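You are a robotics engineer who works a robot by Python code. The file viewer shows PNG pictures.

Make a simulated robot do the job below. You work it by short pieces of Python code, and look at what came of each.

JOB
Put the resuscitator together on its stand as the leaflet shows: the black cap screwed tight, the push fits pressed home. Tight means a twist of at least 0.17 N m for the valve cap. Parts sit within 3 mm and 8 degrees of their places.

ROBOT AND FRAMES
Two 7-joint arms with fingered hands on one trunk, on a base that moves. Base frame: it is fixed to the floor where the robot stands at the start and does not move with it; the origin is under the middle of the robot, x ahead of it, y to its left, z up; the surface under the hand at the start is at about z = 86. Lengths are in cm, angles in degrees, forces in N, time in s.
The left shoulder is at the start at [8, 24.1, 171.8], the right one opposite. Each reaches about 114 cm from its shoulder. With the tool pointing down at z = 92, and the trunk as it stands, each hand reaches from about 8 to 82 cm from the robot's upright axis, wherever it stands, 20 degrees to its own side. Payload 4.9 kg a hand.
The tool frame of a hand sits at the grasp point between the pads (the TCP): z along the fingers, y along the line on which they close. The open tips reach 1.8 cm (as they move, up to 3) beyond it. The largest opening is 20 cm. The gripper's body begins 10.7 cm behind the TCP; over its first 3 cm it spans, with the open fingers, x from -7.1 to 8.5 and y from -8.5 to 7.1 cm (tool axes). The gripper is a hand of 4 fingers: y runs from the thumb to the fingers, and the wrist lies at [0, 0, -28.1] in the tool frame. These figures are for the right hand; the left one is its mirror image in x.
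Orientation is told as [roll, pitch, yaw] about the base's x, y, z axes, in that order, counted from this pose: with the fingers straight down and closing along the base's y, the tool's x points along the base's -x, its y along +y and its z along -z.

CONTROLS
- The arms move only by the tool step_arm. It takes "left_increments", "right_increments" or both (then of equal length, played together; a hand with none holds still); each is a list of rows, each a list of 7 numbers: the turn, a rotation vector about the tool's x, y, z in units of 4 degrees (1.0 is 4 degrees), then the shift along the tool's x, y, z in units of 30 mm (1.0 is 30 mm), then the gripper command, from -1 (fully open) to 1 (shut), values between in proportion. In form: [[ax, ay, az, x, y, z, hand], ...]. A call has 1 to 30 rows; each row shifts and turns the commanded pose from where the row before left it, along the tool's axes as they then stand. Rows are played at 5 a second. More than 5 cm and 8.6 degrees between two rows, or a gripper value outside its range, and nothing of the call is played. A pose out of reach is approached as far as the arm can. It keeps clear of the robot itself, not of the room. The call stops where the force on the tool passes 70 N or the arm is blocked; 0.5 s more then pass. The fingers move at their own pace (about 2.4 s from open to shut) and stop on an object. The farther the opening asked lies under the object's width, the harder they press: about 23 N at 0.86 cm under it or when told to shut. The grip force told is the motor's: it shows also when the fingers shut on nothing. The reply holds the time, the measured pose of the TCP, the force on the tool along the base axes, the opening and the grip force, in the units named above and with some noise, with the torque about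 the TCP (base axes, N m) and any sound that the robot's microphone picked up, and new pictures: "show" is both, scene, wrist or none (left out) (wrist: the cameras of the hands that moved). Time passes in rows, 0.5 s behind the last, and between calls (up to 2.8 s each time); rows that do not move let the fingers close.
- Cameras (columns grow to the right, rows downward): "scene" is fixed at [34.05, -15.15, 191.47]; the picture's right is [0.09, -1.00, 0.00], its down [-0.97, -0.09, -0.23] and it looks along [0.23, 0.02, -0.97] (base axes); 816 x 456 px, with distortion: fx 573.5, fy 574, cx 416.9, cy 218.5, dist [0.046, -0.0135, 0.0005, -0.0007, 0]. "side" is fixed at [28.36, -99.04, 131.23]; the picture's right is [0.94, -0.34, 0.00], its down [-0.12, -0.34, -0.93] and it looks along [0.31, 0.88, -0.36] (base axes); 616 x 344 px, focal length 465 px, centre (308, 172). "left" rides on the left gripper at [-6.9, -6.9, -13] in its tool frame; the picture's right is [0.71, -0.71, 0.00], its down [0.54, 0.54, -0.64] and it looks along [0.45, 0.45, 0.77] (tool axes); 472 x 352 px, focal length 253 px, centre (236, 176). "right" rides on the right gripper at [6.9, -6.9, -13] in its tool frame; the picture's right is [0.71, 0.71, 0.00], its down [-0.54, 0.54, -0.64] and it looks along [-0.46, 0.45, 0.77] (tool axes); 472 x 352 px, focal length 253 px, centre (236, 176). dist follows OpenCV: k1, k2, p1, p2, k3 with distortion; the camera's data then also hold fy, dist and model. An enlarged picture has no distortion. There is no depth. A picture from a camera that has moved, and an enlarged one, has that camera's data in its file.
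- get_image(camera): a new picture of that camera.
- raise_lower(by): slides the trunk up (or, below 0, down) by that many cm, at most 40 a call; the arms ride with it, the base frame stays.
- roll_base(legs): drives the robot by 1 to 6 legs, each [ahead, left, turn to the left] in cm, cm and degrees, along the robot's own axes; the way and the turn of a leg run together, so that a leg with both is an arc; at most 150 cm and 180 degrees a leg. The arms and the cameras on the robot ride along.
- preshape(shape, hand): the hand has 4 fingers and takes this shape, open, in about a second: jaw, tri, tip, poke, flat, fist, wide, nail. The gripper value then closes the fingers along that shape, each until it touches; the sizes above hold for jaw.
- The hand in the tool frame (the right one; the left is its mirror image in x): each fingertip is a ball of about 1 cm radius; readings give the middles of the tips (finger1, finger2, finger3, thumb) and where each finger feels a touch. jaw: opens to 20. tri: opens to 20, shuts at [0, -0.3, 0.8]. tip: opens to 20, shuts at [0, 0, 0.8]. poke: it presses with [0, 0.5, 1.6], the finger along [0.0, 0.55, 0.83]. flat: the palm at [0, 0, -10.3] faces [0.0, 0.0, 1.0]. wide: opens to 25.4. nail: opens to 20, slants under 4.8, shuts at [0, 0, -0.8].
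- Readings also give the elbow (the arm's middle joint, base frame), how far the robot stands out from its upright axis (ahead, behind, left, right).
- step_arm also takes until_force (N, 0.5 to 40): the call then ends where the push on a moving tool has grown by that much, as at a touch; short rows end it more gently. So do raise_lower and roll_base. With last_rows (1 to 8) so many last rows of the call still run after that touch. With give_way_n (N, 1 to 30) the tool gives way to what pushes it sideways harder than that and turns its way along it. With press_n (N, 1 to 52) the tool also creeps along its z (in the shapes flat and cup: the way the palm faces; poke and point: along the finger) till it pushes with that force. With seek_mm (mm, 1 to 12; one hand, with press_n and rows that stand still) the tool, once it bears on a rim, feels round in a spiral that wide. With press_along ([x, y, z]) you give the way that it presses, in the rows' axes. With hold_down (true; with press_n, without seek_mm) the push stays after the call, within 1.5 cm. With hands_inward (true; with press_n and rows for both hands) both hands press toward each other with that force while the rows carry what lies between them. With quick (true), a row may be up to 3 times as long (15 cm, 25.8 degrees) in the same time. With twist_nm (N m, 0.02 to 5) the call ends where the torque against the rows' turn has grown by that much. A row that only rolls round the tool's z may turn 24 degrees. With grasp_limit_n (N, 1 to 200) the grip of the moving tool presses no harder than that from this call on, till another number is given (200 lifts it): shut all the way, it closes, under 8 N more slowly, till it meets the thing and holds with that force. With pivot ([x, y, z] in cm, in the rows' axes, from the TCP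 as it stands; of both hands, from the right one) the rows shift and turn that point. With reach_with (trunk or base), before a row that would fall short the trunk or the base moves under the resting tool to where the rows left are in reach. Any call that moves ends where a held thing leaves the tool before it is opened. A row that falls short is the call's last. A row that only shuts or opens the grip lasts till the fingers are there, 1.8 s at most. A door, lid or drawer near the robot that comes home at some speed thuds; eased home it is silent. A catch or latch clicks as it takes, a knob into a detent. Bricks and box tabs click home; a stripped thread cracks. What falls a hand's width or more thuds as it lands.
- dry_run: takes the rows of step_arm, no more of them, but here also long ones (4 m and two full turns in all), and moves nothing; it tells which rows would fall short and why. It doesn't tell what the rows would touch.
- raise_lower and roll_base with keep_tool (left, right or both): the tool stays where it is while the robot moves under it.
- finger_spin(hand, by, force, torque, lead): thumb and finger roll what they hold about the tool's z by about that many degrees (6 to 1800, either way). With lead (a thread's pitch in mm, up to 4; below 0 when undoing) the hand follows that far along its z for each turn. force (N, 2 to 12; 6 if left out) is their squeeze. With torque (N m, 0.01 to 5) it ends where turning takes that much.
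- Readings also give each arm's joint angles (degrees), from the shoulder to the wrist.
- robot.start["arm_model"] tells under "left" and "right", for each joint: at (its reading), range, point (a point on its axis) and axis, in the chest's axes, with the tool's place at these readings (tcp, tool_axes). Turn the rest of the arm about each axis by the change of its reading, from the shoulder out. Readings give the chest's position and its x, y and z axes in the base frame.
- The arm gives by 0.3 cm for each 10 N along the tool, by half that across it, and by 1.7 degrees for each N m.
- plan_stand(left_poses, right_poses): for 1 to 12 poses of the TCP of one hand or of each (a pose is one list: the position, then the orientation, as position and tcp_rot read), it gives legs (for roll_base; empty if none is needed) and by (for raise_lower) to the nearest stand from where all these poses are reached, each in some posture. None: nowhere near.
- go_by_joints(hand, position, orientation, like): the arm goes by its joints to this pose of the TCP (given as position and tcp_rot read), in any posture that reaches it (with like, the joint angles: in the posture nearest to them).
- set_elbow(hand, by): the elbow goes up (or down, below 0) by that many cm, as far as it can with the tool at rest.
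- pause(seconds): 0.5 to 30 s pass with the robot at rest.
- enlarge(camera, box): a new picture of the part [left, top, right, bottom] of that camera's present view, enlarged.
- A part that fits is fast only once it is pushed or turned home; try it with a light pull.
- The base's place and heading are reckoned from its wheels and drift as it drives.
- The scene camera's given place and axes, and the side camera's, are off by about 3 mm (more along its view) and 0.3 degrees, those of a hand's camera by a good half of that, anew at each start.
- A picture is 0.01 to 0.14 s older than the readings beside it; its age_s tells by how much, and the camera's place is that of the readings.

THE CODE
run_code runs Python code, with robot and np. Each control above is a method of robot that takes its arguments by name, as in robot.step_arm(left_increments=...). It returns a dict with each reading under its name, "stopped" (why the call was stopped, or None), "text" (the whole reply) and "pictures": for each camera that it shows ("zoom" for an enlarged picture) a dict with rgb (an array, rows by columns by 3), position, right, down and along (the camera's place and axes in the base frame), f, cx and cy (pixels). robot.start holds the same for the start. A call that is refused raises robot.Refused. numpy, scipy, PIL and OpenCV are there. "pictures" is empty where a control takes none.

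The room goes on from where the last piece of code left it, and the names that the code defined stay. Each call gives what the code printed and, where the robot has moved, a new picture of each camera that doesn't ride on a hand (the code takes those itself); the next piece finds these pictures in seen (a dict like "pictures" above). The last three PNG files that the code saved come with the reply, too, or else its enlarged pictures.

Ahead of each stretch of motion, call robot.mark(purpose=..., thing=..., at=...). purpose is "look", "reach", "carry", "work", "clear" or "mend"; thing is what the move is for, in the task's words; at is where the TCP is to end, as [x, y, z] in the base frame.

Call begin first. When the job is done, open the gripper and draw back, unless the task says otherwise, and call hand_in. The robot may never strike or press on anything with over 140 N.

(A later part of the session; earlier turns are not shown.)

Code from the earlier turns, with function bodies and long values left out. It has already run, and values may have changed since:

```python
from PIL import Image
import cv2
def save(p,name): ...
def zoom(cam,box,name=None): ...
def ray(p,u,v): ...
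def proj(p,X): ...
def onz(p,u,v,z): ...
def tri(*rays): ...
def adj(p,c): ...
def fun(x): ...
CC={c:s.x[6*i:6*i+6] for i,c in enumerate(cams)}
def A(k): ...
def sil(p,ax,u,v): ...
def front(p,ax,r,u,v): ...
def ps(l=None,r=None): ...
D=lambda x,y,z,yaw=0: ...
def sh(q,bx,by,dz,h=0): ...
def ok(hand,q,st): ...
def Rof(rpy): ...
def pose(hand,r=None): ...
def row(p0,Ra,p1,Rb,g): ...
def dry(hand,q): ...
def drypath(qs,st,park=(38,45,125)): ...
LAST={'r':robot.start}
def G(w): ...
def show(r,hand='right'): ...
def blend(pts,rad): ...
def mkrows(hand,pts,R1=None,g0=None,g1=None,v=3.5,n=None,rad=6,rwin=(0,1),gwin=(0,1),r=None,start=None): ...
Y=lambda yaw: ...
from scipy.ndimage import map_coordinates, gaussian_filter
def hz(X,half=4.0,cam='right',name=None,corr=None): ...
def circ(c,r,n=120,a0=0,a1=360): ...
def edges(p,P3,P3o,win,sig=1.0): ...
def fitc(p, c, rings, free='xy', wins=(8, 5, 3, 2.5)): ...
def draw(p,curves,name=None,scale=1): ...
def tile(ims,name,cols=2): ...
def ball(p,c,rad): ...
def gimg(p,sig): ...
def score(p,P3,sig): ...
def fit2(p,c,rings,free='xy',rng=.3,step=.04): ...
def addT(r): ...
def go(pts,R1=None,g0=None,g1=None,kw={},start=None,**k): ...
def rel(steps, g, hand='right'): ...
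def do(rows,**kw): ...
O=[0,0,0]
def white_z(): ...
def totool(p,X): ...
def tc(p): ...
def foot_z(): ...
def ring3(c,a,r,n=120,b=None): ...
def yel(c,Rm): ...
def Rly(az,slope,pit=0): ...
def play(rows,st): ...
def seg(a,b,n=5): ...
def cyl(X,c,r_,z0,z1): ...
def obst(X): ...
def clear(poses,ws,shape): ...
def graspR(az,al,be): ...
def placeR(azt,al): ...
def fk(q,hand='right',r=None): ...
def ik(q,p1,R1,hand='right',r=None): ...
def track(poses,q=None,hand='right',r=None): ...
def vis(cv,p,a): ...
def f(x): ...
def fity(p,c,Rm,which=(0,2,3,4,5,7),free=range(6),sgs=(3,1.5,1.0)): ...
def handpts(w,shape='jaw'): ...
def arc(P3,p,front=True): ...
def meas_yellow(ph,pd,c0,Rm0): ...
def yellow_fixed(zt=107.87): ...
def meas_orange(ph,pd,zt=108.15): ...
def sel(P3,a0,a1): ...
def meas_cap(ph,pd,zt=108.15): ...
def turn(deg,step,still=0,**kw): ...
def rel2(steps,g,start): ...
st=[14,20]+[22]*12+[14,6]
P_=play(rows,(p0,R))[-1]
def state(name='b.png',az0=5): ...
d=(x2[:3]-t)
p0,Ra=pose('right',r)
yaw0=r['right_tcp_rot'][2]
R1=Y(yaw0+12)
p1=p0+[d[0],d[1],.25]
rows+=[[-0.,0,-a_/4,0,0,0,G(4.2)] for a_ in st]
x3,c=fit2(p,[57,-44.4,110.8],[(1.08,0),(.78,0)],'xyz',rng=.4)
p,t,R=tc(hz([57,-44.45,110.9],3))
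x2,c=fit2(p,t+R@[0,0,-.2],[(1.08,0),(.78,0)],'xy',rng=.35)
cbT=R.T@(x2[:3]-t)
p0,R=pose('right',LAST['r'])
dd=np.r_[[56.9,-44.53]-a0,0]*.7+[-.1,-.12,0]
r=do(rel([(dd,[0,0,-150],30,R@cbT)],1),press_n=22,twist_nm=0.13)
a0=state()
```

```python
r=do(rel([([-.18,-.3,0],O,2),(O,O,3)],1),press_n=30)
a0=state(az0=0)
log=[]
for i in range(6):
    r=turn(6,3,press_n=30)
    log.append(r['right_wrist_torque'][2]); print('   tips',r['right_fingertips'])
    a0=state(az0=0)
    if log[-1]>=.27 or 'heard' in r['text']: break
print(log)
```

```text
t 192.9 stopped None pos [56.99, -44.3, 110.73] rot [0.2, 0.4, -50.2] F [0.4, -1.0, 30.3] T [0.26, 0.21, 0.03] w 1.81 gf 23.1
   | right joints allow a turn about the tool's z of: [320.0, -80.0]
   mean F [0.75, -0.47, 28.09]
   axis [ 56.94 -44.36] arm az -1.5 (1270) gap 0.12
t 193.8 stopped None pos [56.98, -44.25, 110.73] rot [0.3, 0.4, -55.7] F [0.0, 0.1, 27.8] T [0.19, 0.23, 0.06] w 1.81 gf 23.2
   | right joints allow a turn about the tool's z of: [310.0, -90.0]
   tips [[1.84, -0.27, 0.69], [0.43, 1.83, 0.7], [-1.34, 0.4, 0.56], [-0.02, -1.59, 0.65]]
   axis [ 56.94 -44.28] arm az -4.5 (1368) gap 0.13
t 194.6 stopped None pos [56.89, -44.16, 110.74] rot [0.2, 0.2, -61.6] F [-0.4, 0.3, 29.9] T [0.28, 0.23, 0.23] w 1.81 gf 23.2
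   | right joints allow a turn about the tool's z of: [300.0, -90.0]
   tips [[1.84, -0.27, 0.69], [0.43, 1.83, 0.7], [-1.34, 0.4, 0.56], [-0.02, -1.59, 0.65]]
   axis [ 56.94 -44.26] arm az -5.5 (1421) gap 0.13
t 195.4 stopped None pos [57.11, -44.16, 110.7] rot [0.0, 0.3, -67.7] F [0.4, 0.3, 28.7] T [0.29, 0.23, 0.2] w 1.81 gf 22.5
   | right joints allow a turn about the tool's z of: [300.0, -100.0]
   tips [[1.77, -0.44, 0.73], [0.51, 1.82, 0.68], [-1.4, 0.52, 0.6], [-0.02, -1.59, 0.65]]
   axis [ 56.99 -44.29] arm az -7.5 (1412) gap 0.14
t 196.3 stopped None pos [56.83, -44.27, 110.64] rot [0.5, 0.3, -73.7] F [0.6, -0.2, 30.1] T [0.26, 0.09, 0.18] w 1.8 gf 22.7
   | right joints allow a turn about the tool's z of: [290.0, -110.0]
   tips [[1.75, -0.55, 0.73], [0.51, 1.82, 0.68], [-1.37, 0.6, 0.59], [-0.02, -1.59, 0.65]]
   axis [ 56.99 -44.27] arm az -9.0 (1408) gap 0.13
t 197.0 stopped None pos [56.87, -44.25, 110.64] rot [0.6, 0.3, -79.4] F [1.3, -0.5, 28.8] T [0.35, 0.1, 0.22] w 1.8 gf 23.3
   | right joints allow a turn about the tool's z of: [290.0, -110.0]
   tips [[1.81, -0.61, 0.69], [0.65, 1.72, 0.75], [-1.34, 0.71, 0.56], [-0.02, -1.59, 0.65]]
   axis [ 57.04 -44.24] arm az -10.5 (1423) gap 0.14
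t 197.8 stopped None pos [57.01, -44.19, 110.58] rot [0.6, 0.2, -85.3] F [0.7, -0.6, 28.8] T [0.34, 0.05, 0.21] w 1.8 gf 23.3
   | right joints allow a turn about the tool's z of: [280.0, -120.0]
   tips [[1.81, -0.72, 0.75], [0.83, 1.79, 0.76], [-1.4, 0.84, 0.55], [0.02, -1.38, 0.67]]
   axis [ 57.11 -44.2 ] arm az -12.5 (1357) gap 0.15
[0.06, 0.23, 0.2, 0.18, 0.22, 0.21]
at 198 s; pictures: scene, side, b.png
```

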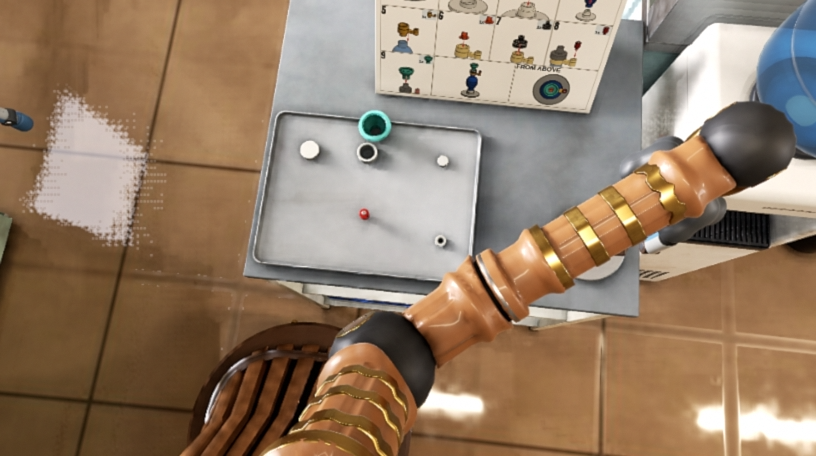

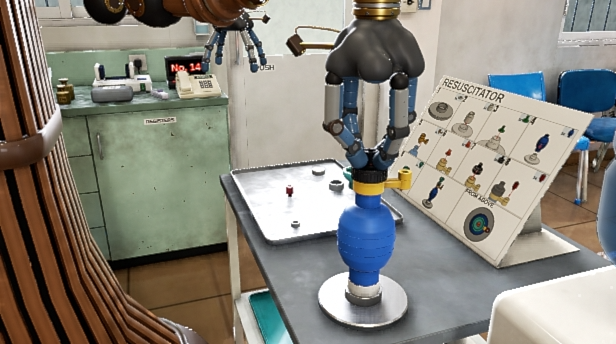

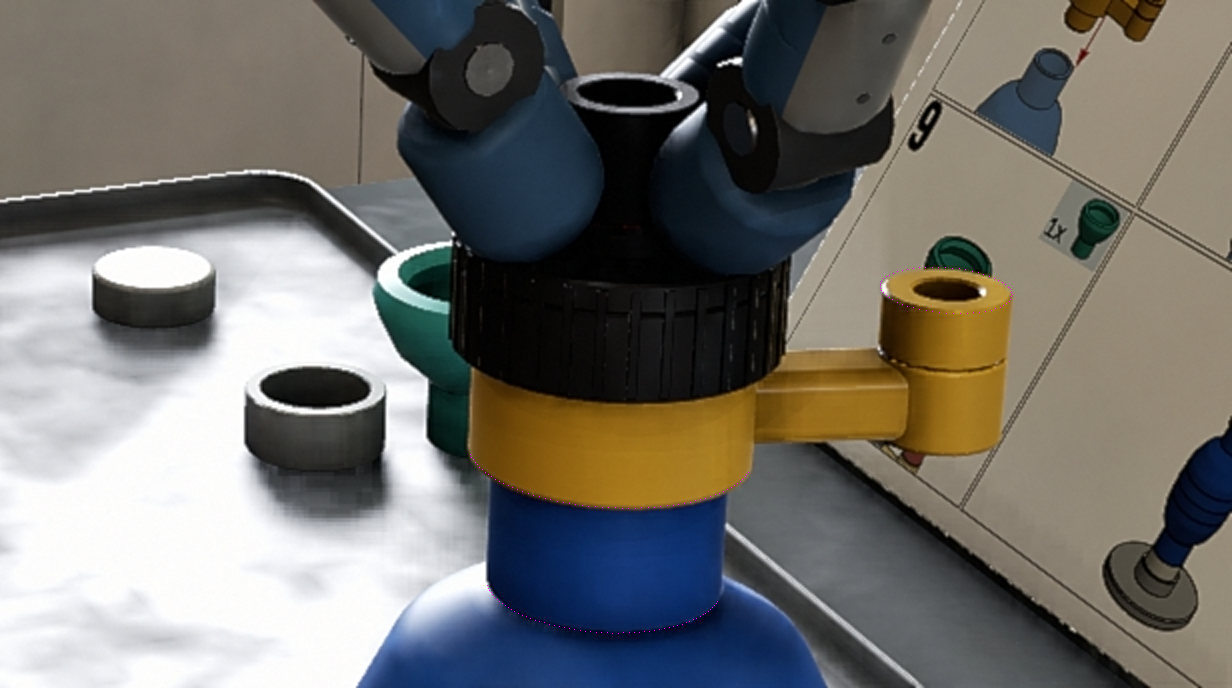

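```python
r=do(rel([([-.05,-.15,0],O,1),(O,O,4)],1),press_n=1)
a0=state(az0=-10)
p0,Ra=pose('right',r)
p,t,R=tc(hz([57,-44.45,110.9],3))
x2,c=fit2(p,t+R@[.2,.2,-.25],[(1.08,0),(.78,0)],'xy',rng=.4); d=x2[:3]-t; print('top - tool',d.round(2))
dd=np.r_[d[:2]+([56.9,-44.52]-a0),0]
rows=[row(p0,Ra,p0+[0,0,.2],Ra,G(6.7))]+[[0]*6+[G(6.7)]]
rows+=mkrows('right',[p0+dd+[0,0,.1],p0+dd+[0,0,-1.2]],Y(-48),G(6.7),n=8,rwin=(0,.85),rad=.3,start=(p0+[0,0,.2],Ra))
r=do(rows); print(r['right_fingertips'],r.get('right_touch'))
p,t,R=tc(hz([57,-44.45,110],3.6))
x3,c=fit2(p,[57,-44.4,110.85],[(1.08,0),(.78,0),(2.5,-2.2,130,230)],'xy',rng=.4); print('top - tool',(x3[:3]-t).round(2),t.round(2)); draw(p,c,'a.png',2)
a0=state(az0=-10)
```

```text
t 199.1 stopped None pos [56.72, -44.41, 110.76] rot [0.3, 0.5, -86.0] F [0.7, 0.0, 1.7] T [0.24, -0.02, 0.05] w 1.75 gf 22.2
   | right joints allow a turn about the tool's z of: [280.0, -120.0]
   mean F [-0.1, 0.36, 4.22]
   axis [ 56.88 -44.41] arm az -16.0 (1371) gap 0.12
top - tool [0.18 0.12 0.25]
t 201.4 stopped None pos [56.94, -44.41, 109.43] rot [-0.2, -0.3, -48.0] F [-0.3, 0.2, 1.0] T [0.03, 0.0, -0.03] w 6.7 gf 0.0
   | right joints allow a turn about the tool's z of: [320.0, -80.0]
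[[4.27, -0.09, 0.82], [0.05, 4.31, 0.83], [-4.3, -0.14, 0.78], [0.07, -4.35, 0.78]] None
top - tool [0.08 0.09 1.47] [ 57.   -44.33 109.38]
   axis [ 56.9  -44.64] arm az -61.0 (571) gap 0.1
at 201 s; pictures: scene, side, a.png, b.png
```

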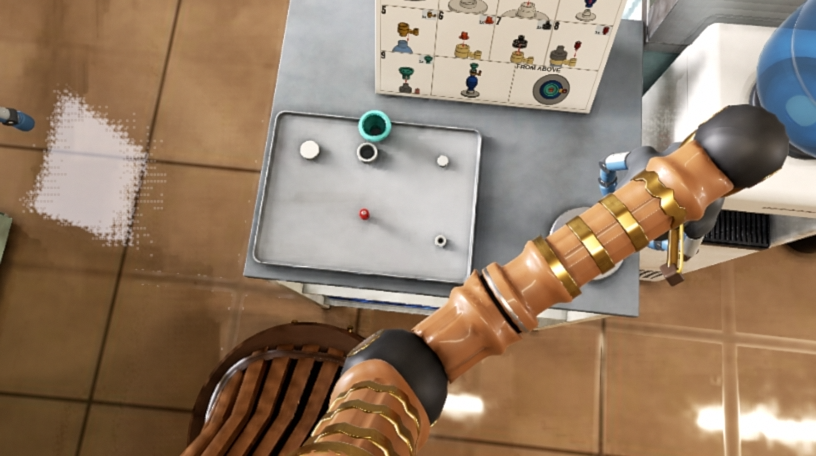

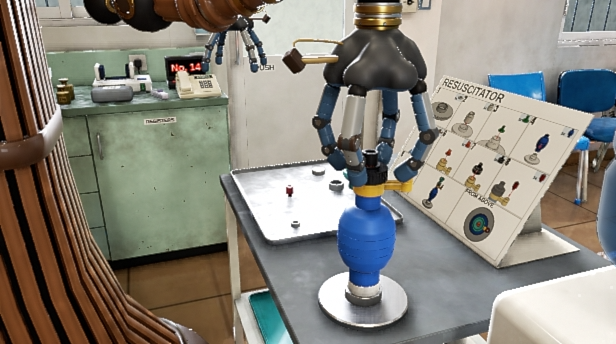

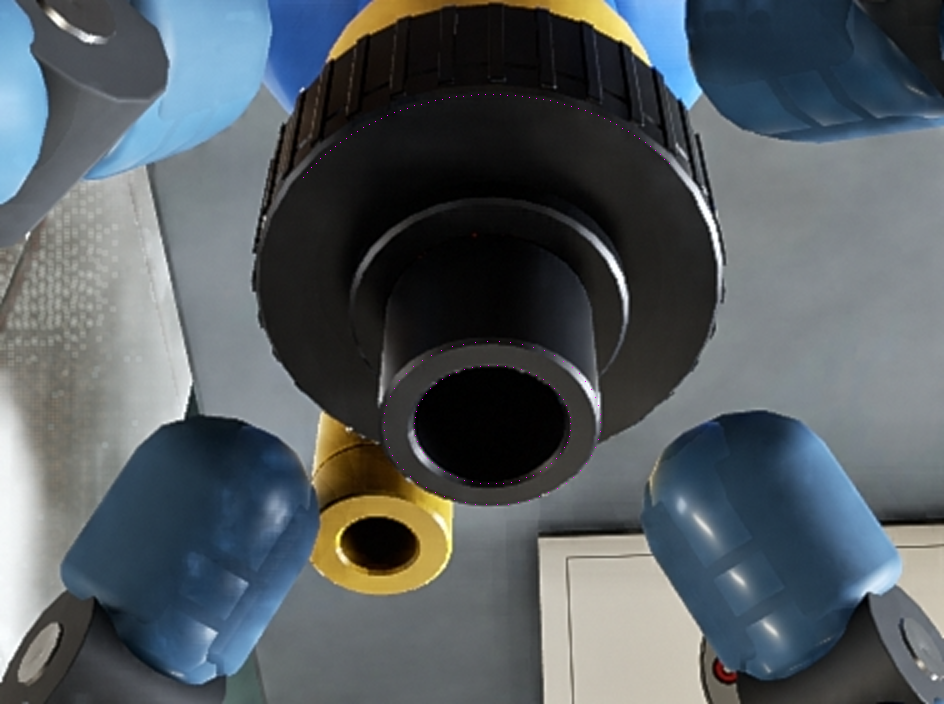

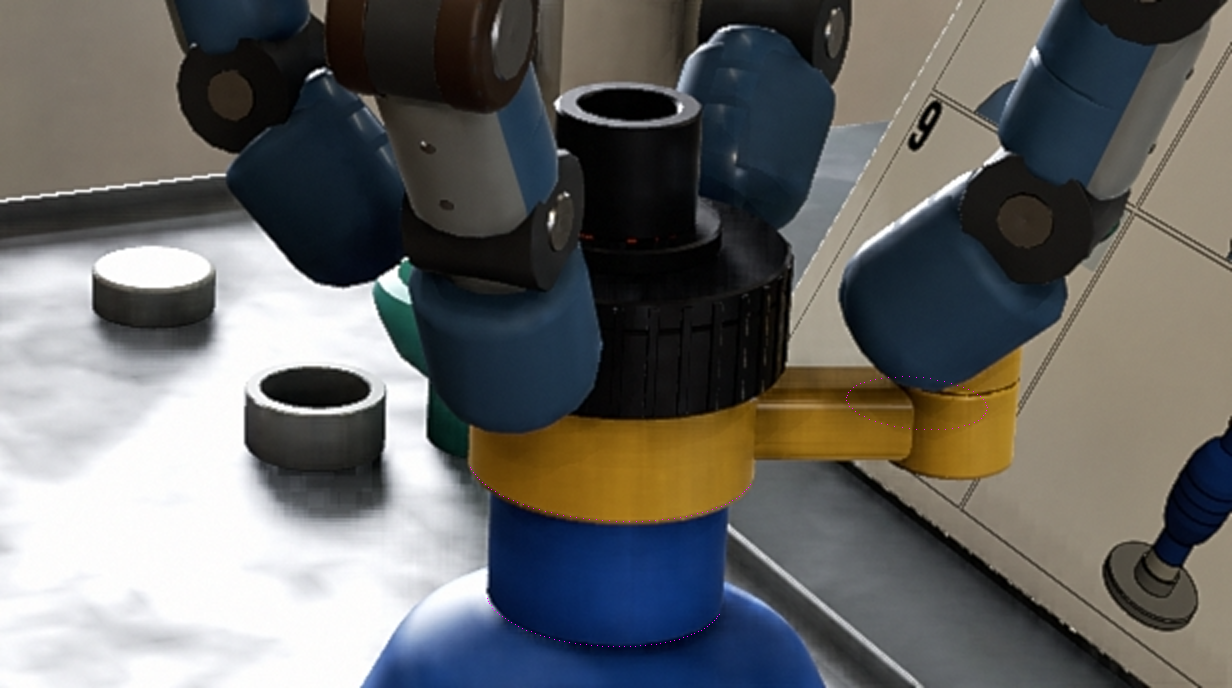

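```python
def hstate(az0,name='a.png'):
    p,t,R=tc(hz([57+2*np.cos(np.radians(az0)),-44.4+2*np.sin(np.radians(az0)),109],4.6))
    x3,c=fit2(p,[57,-44.35,110.85],[(1.08,0),(.78,0)],'xy',rng=.4)
    best=max((sum(score(p,circ(x3[:3]+[5.18*np.cos(a),5.18*np.sin(a),-3.35+dz],r_),1.2) for r_ in (1.0,.54)),np.degrees(a),dz) for a in np.radians(np.arange(az0-15,az0+10,.4)) for dz in (-.2,-.1,0,.1,.2))
    a=np.radians(best[1]); draw(p,c+[circ(x3[:3]+[5.18*np.cos(a),5.18*np.sin(a),-3.35+best[2]],1.0)],name,2)
    print('   hand: top',x3[:2].round(2),'arm az',round(best[1],1),'(%d)'%best[0],'top in tool',(R.T@(x3[:3]-t)).round(2))
    return best[1],R.T@(x3[:3]-t)
r=do(rel([([.08,.08,-.6],O,2)],G(6.2))+[[0,0,0,0,0,0,1]]*2)
print(r['right_fingertips'],r.get('right_touch'))
az,cbT=hstate(-16)
r=do(rel([(O,O,5)],1),press_n=30)
print(r['right_fingertips'],r.get('right_touch'))
az,_=hstate(az); a0=state(az0=-10)
```

```text
t 203.4 stopped None pos [57.09, -44.43, 108.58] rot [-0.1, -0.3, -48.2] F [-0.5, 0.0, 0.3] T [0.07, 0.02, -0.01] w 4.64 gf 23.1
   | right joints allow a turn about the tool's z of: [320.0, -80.0]
   mean F [0.53, 0.21, -0.06]
[[3.19, -0.03, 0.67], [0.02, 3.1, 0.64], [-2.97, 0.05, 0.79], [-0.12, -3.27, 0.75]] [[2.5, -0.04, 0.65], [-0.01, 2.37, 0.72], [-2.36, 0.13, 0.62], [-0.04, -2.54, 0.69]]
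   hand: top [ 57.22 -44.4 ] arm az -19.4 (1442) top in tool [-0.1   0.07 -2.19]
t 204.7 stopped None pos [57.23, -44.29, 108.47] rot [-0.3, -0.6, -48.2] F [-1.1, -0.6, 30.0] T [-0.01, 0.15, -0.04] w 4.76 gf 22.7
   | right joints allow a turn about the tool's z of: [320.0, -80.0]
   mean F [-0.69, -0.35, 20.07]
[[3.19, -0.03, 0.67], [0.02, 3.04, 0.74], [-3.09, 0.12, 0.66], [0.04, -3.14, 0.74]] [[2.55, 0.0, 0.68], [0.01, 2.43, 0.64], [-2.45, 0.09, 0.76], [0.0, -2.5, 0.7]]
   hand: top [ 57.21 -44.22] arm az -19.2 (1345) top in tool [-0.07  0.06 -2.4 ]
   axis [ 57.05 -44.58] arm az -79.5 (556) gap 0.1
at 205 s; pictures: scene, side, a.png, b.png
```

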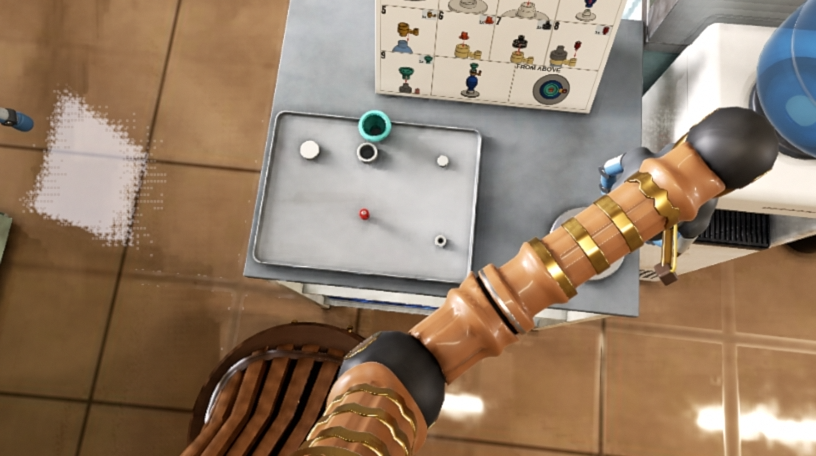

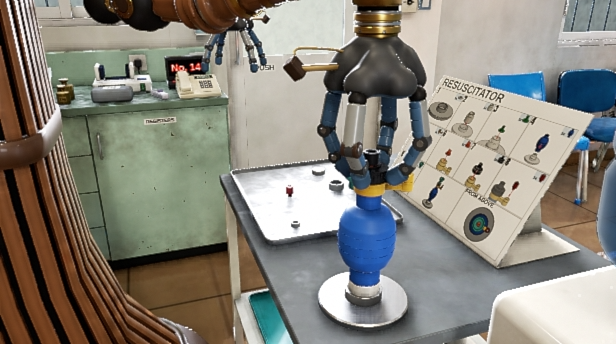

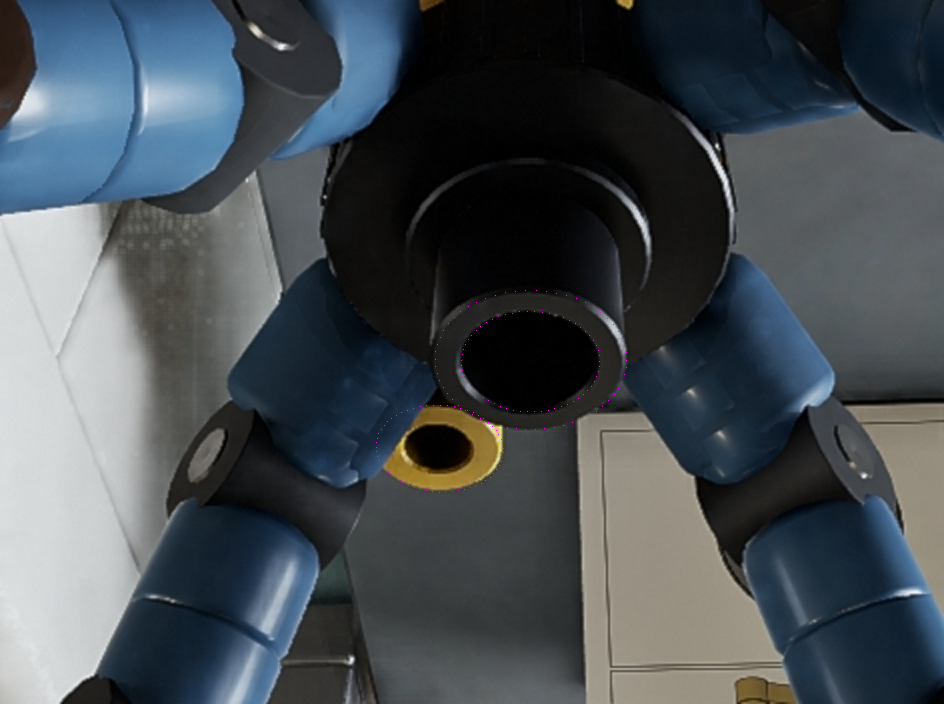

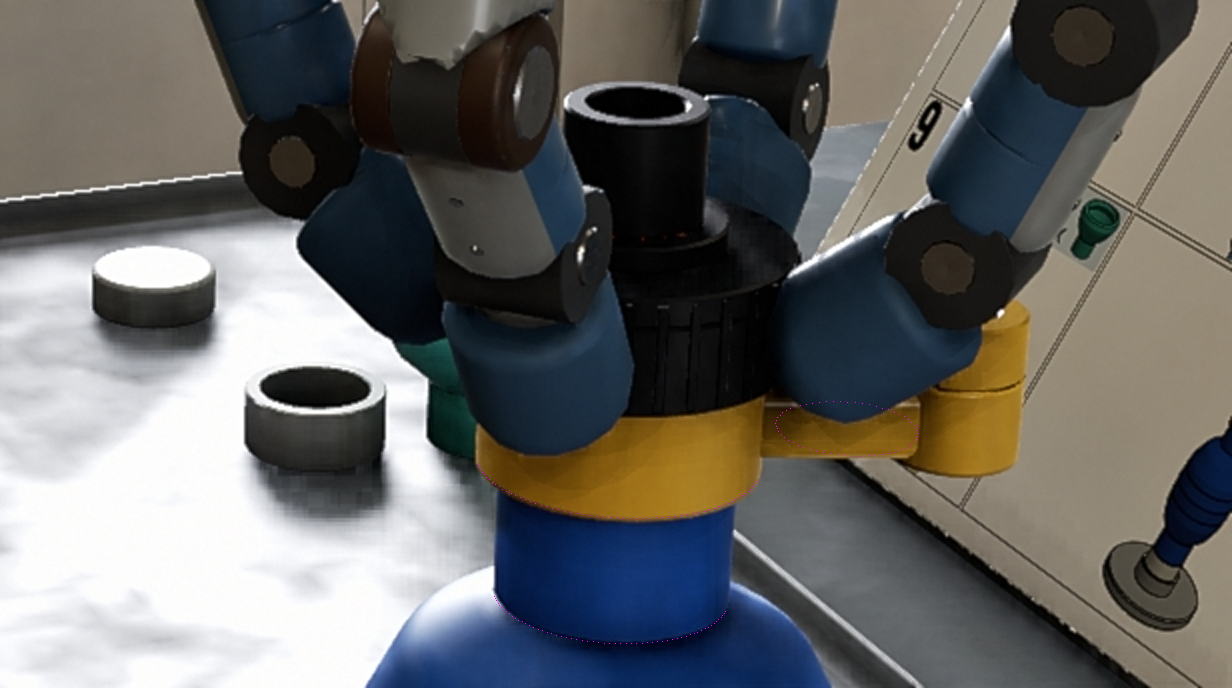

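```python
log=[]
for i in range(5):
    r=turn(3,1.5,press_n=30)
    log.append(r['right_wrist_torque'][2]); print('   tips',r['right_fingertips'])
    az,_=hstate(az)
    if log[-1]>=.27 or 'heard' in r['text']: break
print(log)
```

```text
t 205.6 stopped None pos [57.23, -44.32, 108.46] rot [-0.3, -0.5, -50.7] F [0.0, -0.2, 29.5] T [0.04, 0.16, 0.13] w 4.77 gf 22.6
   | right joints allow a turn about the tool's z of: [320.0, -80.0]
   tips [[3.27, -0.14, 0.64], [0.14, 3.06, 0.69], [-3.09, 0.12, 0.66], [0.04, -3.14, 0.74]]
   hand: top [ 57.31 -44.27] arm az -19.4 (1404) top in tool [-0.11  0.06 -2.36]
t 206.3 stopped None pos [57.25, -44.32, 108.45] rot [-0.3, -0.2, -53.3] F [-1.2, -0.8, 30.2] T [0.07, 0.16, 0.2] w 4.77 gf 23.6
   | right joints allow a turn about the tool's z of: [310.0, -90.0]
   tips [[3.27, -0.14, 0.64], [0.14, 3.06, 0.69], [-2.92, 0.2, 0.53], [0.04, -3.14, 0.74]]
   hand: top [ 57.35 -44.3 ] arm az -20.8 (1399) top in tool [-0.1   0.14 -2.26]
t 207.1 stopped None pos [57.24, -44.32, 108.44] rot [-0.5, -0.3, -56.7] F [-0.8, -0.3, 30.2] T [0.09, 0.19, 0.22] w 4.78 gf 23.2
   | right joints allow a turn about the tool's z of: [310.0, -90.0]
   tips [[3.32, -0.15, 0.6], [0.27, 2.99, 0.72], [-2.92, 0.2, 0.53], [0.04, -3.14, 0.74]]
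   hand: top [ 57.27 -44.26] arm az -22.6 (1445) top in tool [-0.04  0.09 -2.34]
t 208.1 stopped None pos [57.23, -44.46, 108.41] rot [-0.5, -0.3, -59.5] F [-0.9, -0.3, 29.8] T [0.14, 0.17, 0.16] w 4.78 gf 22.9
   | right joints allow a turn about the tool's z of: [310.0, -90.0]
   tips [[3.32, -0.15, 0.6], [0.27, 2.99, 0.72], [-2.92, 0.2, 0.53], [0.04, -3.14, 0.74]]
   hand: top [ 57.35 -44.07] arm az -25.2 (1376) top in tool [-0.03  0.07 -2.36]
t 208.9 stopped None pos [57.16, -44.45, 108.55] rot [0.0, -0.2, -62.5] F [-1.7, 0.4, 30.2] T [0.06, 0.21, 0.21] w 4.78 gf 23.0
   | right joints allow a turn about the tool's z of: [300.0, -100.0]
   tips [[3.32, -0.15, 0.6], [0.27, 2.99, 0.72], [-2.92, 0.2, 0.53], [0.04, -3.14, 0.74]]
   hand: top [ 57.45 -44.14] arm az -26.6 (1352) top in tool [-0.05  0.12 -2.32]
[0.13, 0.2, 0.22, 0.16, 0.21]
at 209 s; pictures: scene, side, a.png
```

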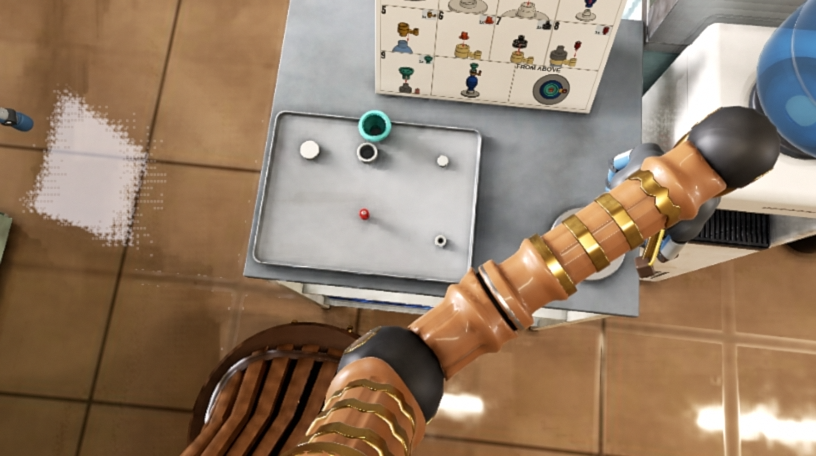

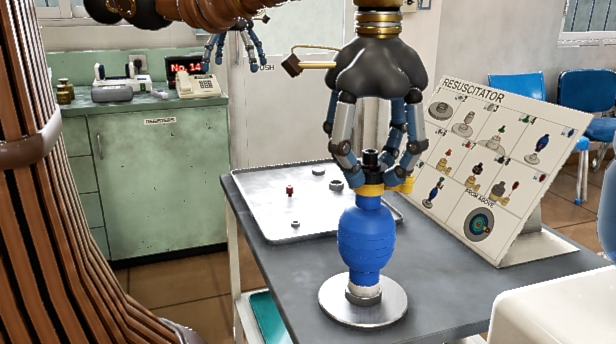

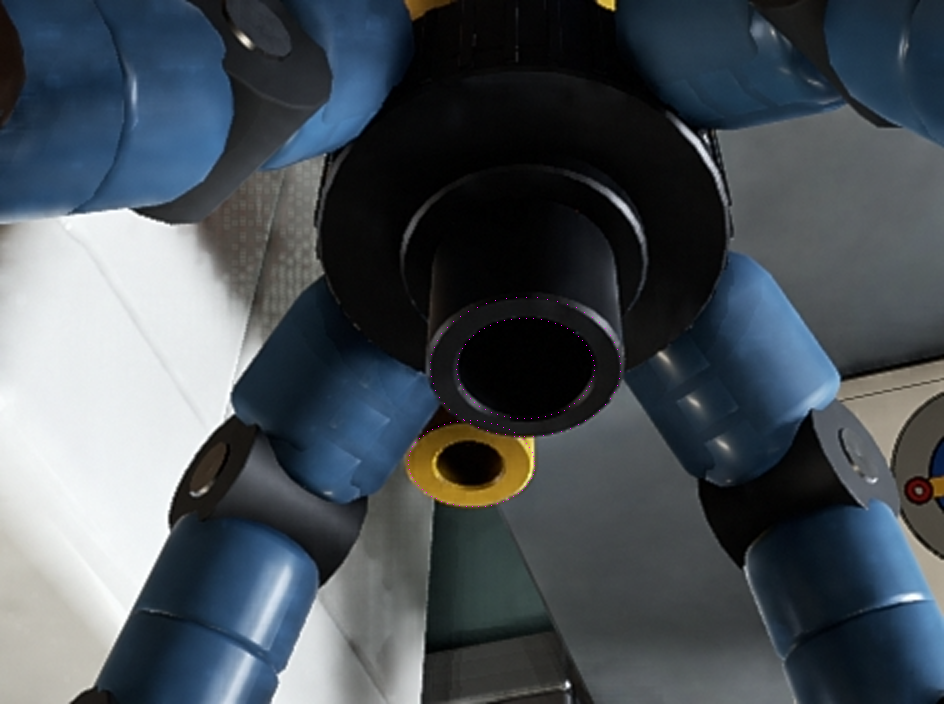

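```python
r=do(rel([([-.15,0,0],O,2),(O,O,3)],1),press_n=46)
print(r['right_fingertips'],r.get('right_touch'))
az,_=hstate(az)
log=[]
for i in range(3):
    r=turn(6,2,press_n=46)
    log.append(r['right_wrist_torque'][2]); print('   tips',r['right_fingertips'])
    az,_=hstate(az-3)
    if log[-1]>=.33 or 'heard' in r['text']: break
print(log); a0=state(az0=-20)
```

```text
t 210.2 stopped None pos [57.06, -44.26, 108.34] rot [0.0, -0.5, -62.8] F [-0.7, -0.5, 45.0] T [0.09, 0.14, 0.07] w 4.85 gf 22.6
   | right joints allow a turn about the tool's z of: [300.0, -100.0]
   mean F [-0.85, -0.34, 44.23]
[[3.17, -0.2, 0.7], [0.22, 2.99, 0.56], [-2.92, 0.2, 0.53], [0.04, -3.14, 0.74]] [[2.62, -0.16, 0.65], [0.15, 2.4, 0.64], [-2.24, 0.17, 0.62], [0.01, -2.48, 0.67]]
   hand: top [ 57.25 -44.17] arm az -28.0 (1295) top in tool [-0.07  0.1  -2.46]
t 211.2 stopped None pos [57.06, -44.28, 108.29] rot [-0.1, -0.5, -68.5] F [-0.5, -1.7, 43.7] T [0.21, 0.14, 0.23] w 4.89 gf 23.3
   | right joints allow a turn about the tool's z of: [300.0, -100.0]
   tips [[3.27, -0.33, 0.71], [0.39, 3.07, 0.61], [-2.88, 0.28, 0.5], [0.02, -3.18, 0.74]]
   hand: top [ 57.24 -44.1 ] arm az -29.6 (1259) top in tool [ 0.02  0.08 -2.54]
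t 212.2 stopped None pos [57.11, -44.31, 108.17] rot [0.0, -0.4, -74.5] F [-1.1, -0.8, 45.5] T [0.18, 0.08, 0.3] w 4.91 gf 22.4
   | right joints allow a turn about the tool's z of: [290.0, -110.0]
   tips [[3.28, -0.39, 0.65], [0.44, 3.04, 0.62], [-2.83, 0.32, 0.48], [0.02, -3.18, 0.74]]
   hand: top [ 57.21 -44.21] arm az -31.6 (1308) top in tool [ 0.03  0.1  -2.55]
t 213.2 stopped None pos [57.15, -44.33, 108.14] rot [0.0, -0.5, -80.5] F [-1.1, -0.6, 46.0] T [0.16, 0.06, 0.24] w 4.9 gf 22.4
   | right joints allow a turn about the tool's z of: [290.0, -110.0]
   tips [[3.28, -0.39, 0.65], [0.4, 3.05, 0.6], [-2.83, 0.32, 0.48], [0.02, -3.18, 0.74]]
   hand: top [ 57.17 -44.1 ] arm az -33.6 (1364) top in tool [ 0.09  0.05 -2.65]
[0.23, 0.3, 0.24]
   axis [ 56.97 -44.43] arm az -31.0 (764) gap 0.08
at 213 s; pictures: scene, side, a.png, b.png
```

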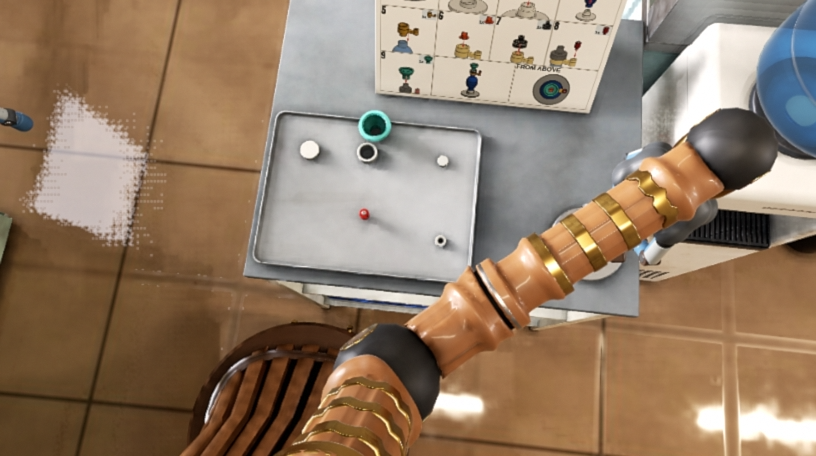

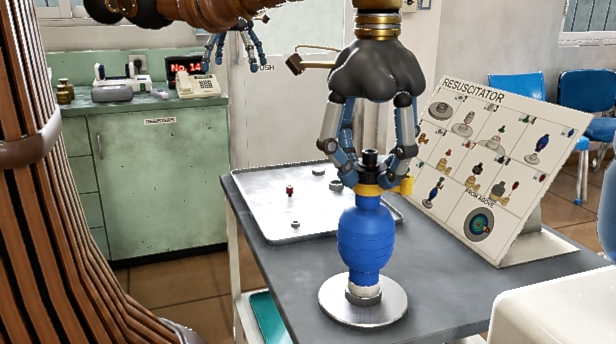

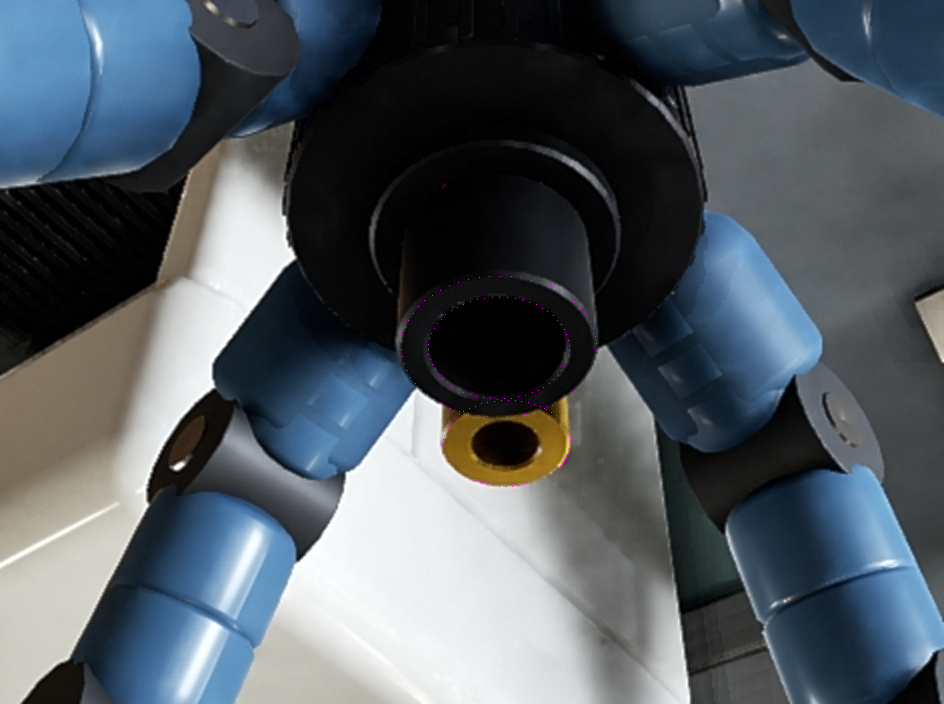

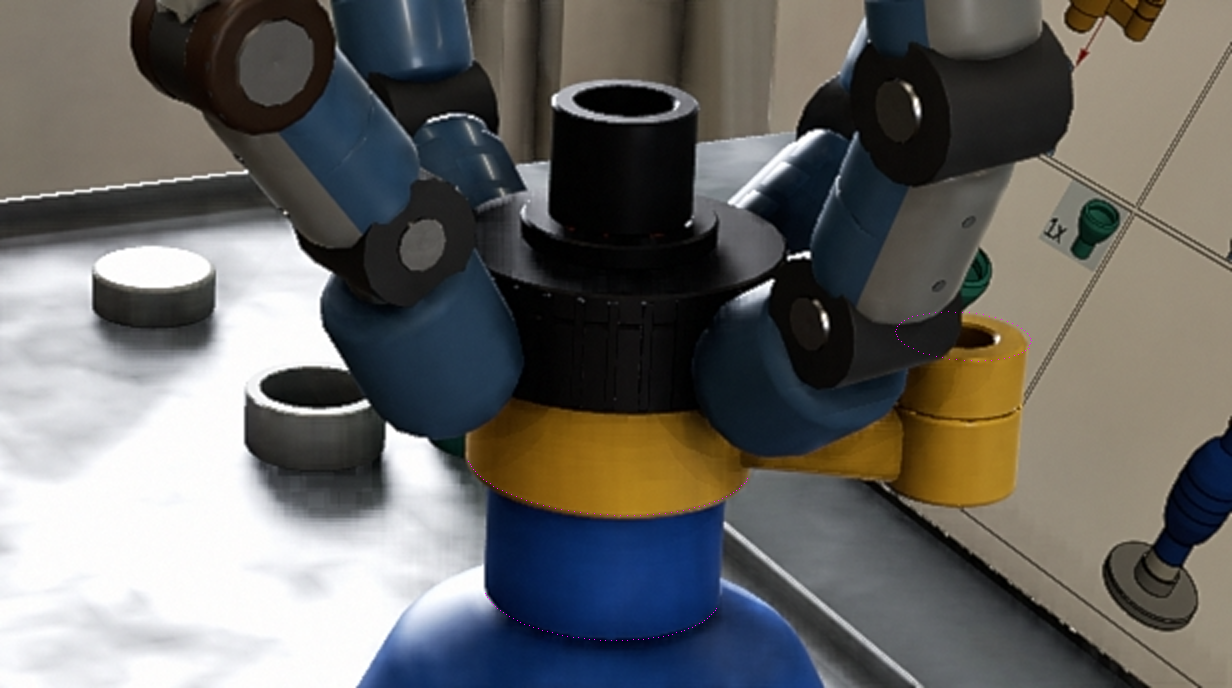

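```python
import os,glob,json
fs=sorted(glob.glob('*_zoom.png'),key=lambda f:int(f.split('_')[0])); print(len(fs),fs[-24:])
im=Image.open(fs[-2]); print(im.size,im.info)
```

```text
0 []
Traceback (most recent call last):
  File "code94", line 4, in <module>
    im=Image.open(fs[-2]); print(im.size,im.info)
                  ~~^^^^
IndexError: list index out of range
at 213 s; pictures: none, as the robot has not moved
```

```python
print(os.getcwd()); L_=sorted(os.listdir('.')); print(len(L_),L_[-30:])
```

```text
/workdir/runs/start0
10 ['.link', '.mark', '.new', '.shown', 'a.png', 'b.png', 'c.png', 'now.json', 'pics', 'printed.txt']
at 213 s; pictures: none, as the robot has not moved
```

```python
fs=sorted(glob.glob('pics/*zoom.png'),key=lambda f:int(os.path.basename(f).split('_')[0])); print(len(fs),fs[-20:])
if fs:
    im=Image.open(fs[-2]); print(im.size,im.info)
```

```text
176 ['pics/596_zoom.png', 'pics/598_zoom.png', 'pics/600_zoom.png', 'pics/603_zoom.png', 'pics/605_zoom.png', 'pics/608_zoom.png', 'pics/609_zoom.png', 'pics/613_zoom.png', 'pics/616_zoom.png', 'pics/617_zoom.png', 'pics/621_zoom.png', 'pics/624_zoom.png', 'pics/627_zoom.png', 'pics/630_zoom.png', 'pics/633_zoom.png', 'pics/637_zoom.png', 'pics/640_zoom.png', 'pics/643_zoom.png', 'pics/646_zoom.png', 'pics/647_zoom.png']
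(472, 352) {}
at 213 s; pictures: none, as the robot has not moved
```

```python
print([f for f in sorted(os.listdir('pics')) if f.startswith('646')])
ims=[]
for n in (616,621,624,627,630,633,637,640,643,646):
    a=np.array(Image.open(f'pics/{n}_zoom.png').convert('RGB')).astype(float)/255
    a=(np.clip(a*5,0,1)**.7*255).astype(np.uint8)[0:70,170:350]
    a=cv2.resize(a,None,fx=3,fy=3,interpolation=cv2.INTER_CUBIC); cv2.putText(a,str(n),(5,20),0,.7,(255,0,0),2); ims.append(a)
tile(ims,'a.png',2)
```

```text
['646_zoom.json', '646_zoom.png']
at 213 s; pictures: a.png
```

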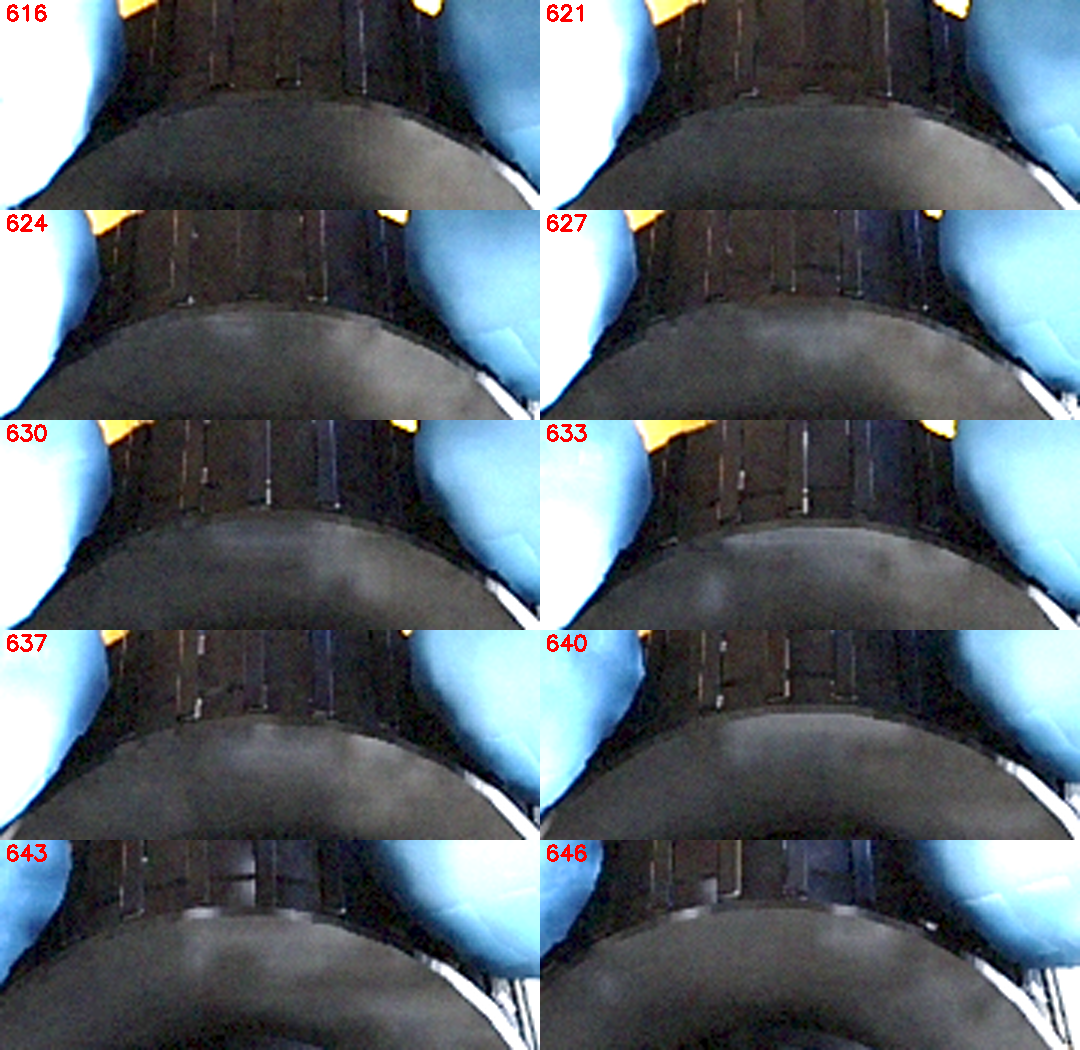

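```python
def load(n):
    j=json.load(open(f'pics/{n}_zoom.json')); p={k:(np.array(v) if isinstance(v,list) else v) for k,v in j.items()}
    p['rgb']=np.array(Image.open(f'pics/{n}_zoom.png').convert('RGB')); return p
print(json.load(open('pics/646_zoom.json')))
def ribs(p0_,azg):
    p,t,R=tc(p0_)
    x3,c=fit2(p,[57.2,-44.25,110.85],[(1.08,0),(.78,0)],'xy',rng=.4)
    ca=np.degrees(np.arctan2(*(p['position']-x3[:3])[1::-1]))
    xb,_=fit2(p,x3[:3],[(2.5,-2.2,ca-35,ca+35),(2.5,-2.2,ca+65,ca+105),(2.5,-2.2,ca-105,ca-65)],'xy',rng=.12,step=.02)
    th=np.arange(np.round(ca)-30,np.round(ca)+30,.25); zs=np.arange(-2.35,-3.2,-.03)
    X=xb[:3]+np.stack(np.broadcast_arrays(2.58*np.cos(np.radians(th))[None],2.58*np.sin(np.radians(th))[None],zs[:,None]),-1)
    uv=proj(p,X); I=map_coordinates(p['rgb'].astype(float).mean(2),[uv[...,1]-.5,uv[...,0]-.5],order=1,mode='nearest')
    g=np.abs(np.gradient(np.log(np.median(I,0)+4)))
    ph=np.degrees(np.angle((g*np.hanning(len(g))*np.exp(2j*np.pi*th/12)).sum()))/30
    best=max((sum(score(p,circ(xb[:3]+[5.18*np.cos(a),5.18*np.sin(a),-3.35+dz],r_),1.2) for r_ in (1.0,.54)),np.degrees(a),dz) for a in np.radians(np.arange(azg-4,azg+4,.2)) for dz in (-.2,-.1,0,.1,.2))
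    return ph,best[1],np.degrees(np.arctan2(-R[1,0],-R[0,0])),th,I
out=[]
for n,azg in zip((616,621,624,627,630,633,637,640,643,646),(-19,-19.4,-21,-22.6,-25,-26.6,-28,-29.6,-31.6,-33.6)):
    ph,aa,yw,th,I=ribs(load(n),azg); print(n,'yaw',round(yw,1),'rib phase',round(ph%12,1),'arm',round(aa,1),'cap-housing',round((ph-aa)%12,1))
    o=np.zeros((29,int(110*4)),np.uint8); k=int((th[0]%360-115)*4); o[:,k:k+len(th)]=(np.clip(I/45,0,1)**.7*255)[:29]; out.append(o)
save(cv2.resize(np.vstack(out),None,fx=2.5,fy=2.5),'a.png')
```

```text
{'position': [49.22, -38.57, 121.07], 'right': [0.5812, 0.8138, -0.0046], 'down': [0.6217, -0.4404, 0.6477], 'along': [0.525, -0.3793, -0.7619], 'f': 644.6, 'cx': 242.4, 'cy': 135.2, 'age_s': 0.033}
616 yaw -48.1 rib phase 7.9 arm -18.8 cap-housing 2.7
621 yaw -50.7 rib phase 7.3 arm -19.4 cap-housing 2.7
624 yaw -53.3 rib phase 6.8 arm -20.6 cap-housing 3.4
627 yaw -56.7 rib phase 3.7 arm -22.4 cap-housing 2.1
630 yaw -59.5 rib phase 12.0 arm -24.8 cap-housing 0.8
633 yaw -62.5 rib phase 9.4 arm -26.4 cap-housing 11.8
637 yaw -62.9 rib phase 8.9 arm -27.6 cap-housing 0.5
640 yaw -68.6 rib phase 5.2 arm -29.2 cap-housing 10.4
643 yaw -74.5 rib phase 3.2 arm -31.4 cap-housing 10.6
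646 yaw -80.5 rib phase 7.1 arm -33.2 cap-housing 4.3
at 213 s; pictures: a.png
```

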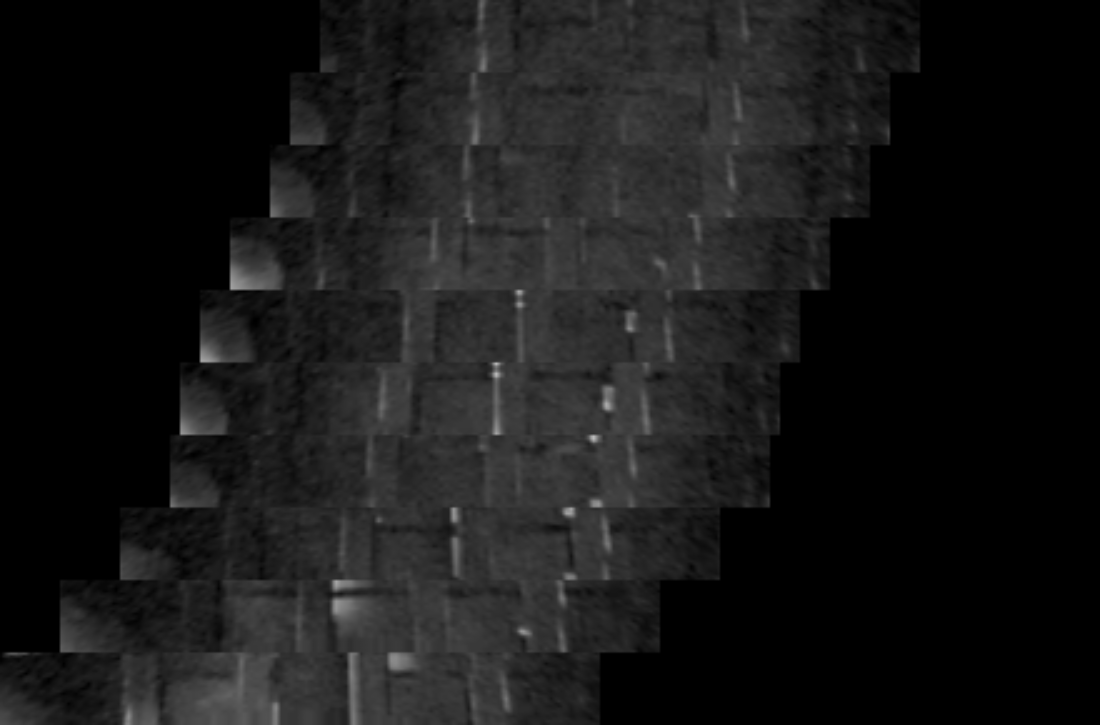

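```python
def strip_(p0_,azg):
    ph,aa,yw,th,I=ribs(p0_,azg); o=np.zeros((29,int(140*4)),np.uint8); k=int((th[0]%360-70)*4); o[:,k:k+len(th)]=(np.clip(I/45,0,1)**.7*255)[:29]
    print('   yaw',round(yw,1),'arm',round(aa,1),'rib phase',round(ph%12,1)); return o,aa
out=[strip_(load(646),-33.4)[0]]; az=-33.3; log=[]
for i in range(3):
    r=turn(6,2,press_n=46)
    log.append(r['right_wrist_torque'][2]); print('   tips',r['right_fingertips'],r.get('right_touch'))
    o,az=strip_(hz([57+2*np.cos(np.radians(az)),-44.4+2*np.sin(np.radians(az)),109],4.6),az-3.5); out.append(o)
    if log[-1]>=.38 or 'heard' in r['text']: break
print(log); save(cv2.resize(np.vstack(out),None,fx=2.5,fy=2.5),'a.png'); a0=state(az0=-30)
```

```text
yaw -80.5 arm -33.2 rib phase 7.1
t 214.4 stopped None pos [57.16, -44.33, 108.13] rot [0.1, -0.2, -86.5] F [-1.0, -1.5, 45.4] T [0.22, 0.14, 0.27] w 4.91 gf 22.5
   | right joints allow a turn about the tool's z of: [280.0, -120.0]
   tips [[3.28, -0.39, 0.65], [0.61, 3.02, 0.5], [-2.83, 0.32, 0.48], [0.02, -3.18, 0.74]] [[2.72, -0.36, 0.72], [0.54, 2.43, 0.52], [-2.24, 0.29, 0.47], [0.07, -2.66, 0.66]]
   yaw -86.5 arm -34.6 rib phase 0.9
t 215.5 stopped None pos [57.06, -44.25, 108.18] rot [0.1, -0.4, -92.4] F [-2.4, -1.5, 45.0] T [0.32, 0.06, 0.32] w 4.96 gf 23.1
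   | right joints allow a turn about the tool's z of: [270.0, -130.0]
   tips [[3.33, -0.72, 0.69], [0.65, 3.03, 0.51], [-2.89, 0.42, 0.48], [0.02, -3.18, 0.74]] [[2.76, -0.48, 0.71], [0.62, 2.31, 0.51], [-2.11, 0.4, 0.47], [0.13, -2.6, 0.73]]
   yaw -92.4 arm -39.5 rib phase 1.2
t 216.6 stopped None pos [57.27, -44.46, 108.02] rot [-0.1, -0.5, -98.1] F [-0.2, -2.6, 45.2] T [0.21, 0.02, 0.35] w 4.93 gf 22.7
   | right joints allow a turn about the tool's z of: [270.0, -130.0]
   tips [[3.33, -0.72, 0.69], [0.82, 3.01, 0.49], [-2.72, 0.63, 0.33], [0.02, -3.18, 0.74]] [[2.75, -0.48, 0.76], [0.78, 2.42, 0.46], [-2.05, 0.52, 0.46], [0.05, -2.55, 0.73]]
   yaw -98.1 arm -44.0 rib phase 11.4
[0.27, 0.32, 0.35]
   axis [ 57.09 -44.34] arm az -41.0 (1069) gap 0.11
at 217 s; pictures: scene, side, a.png, b.png
```

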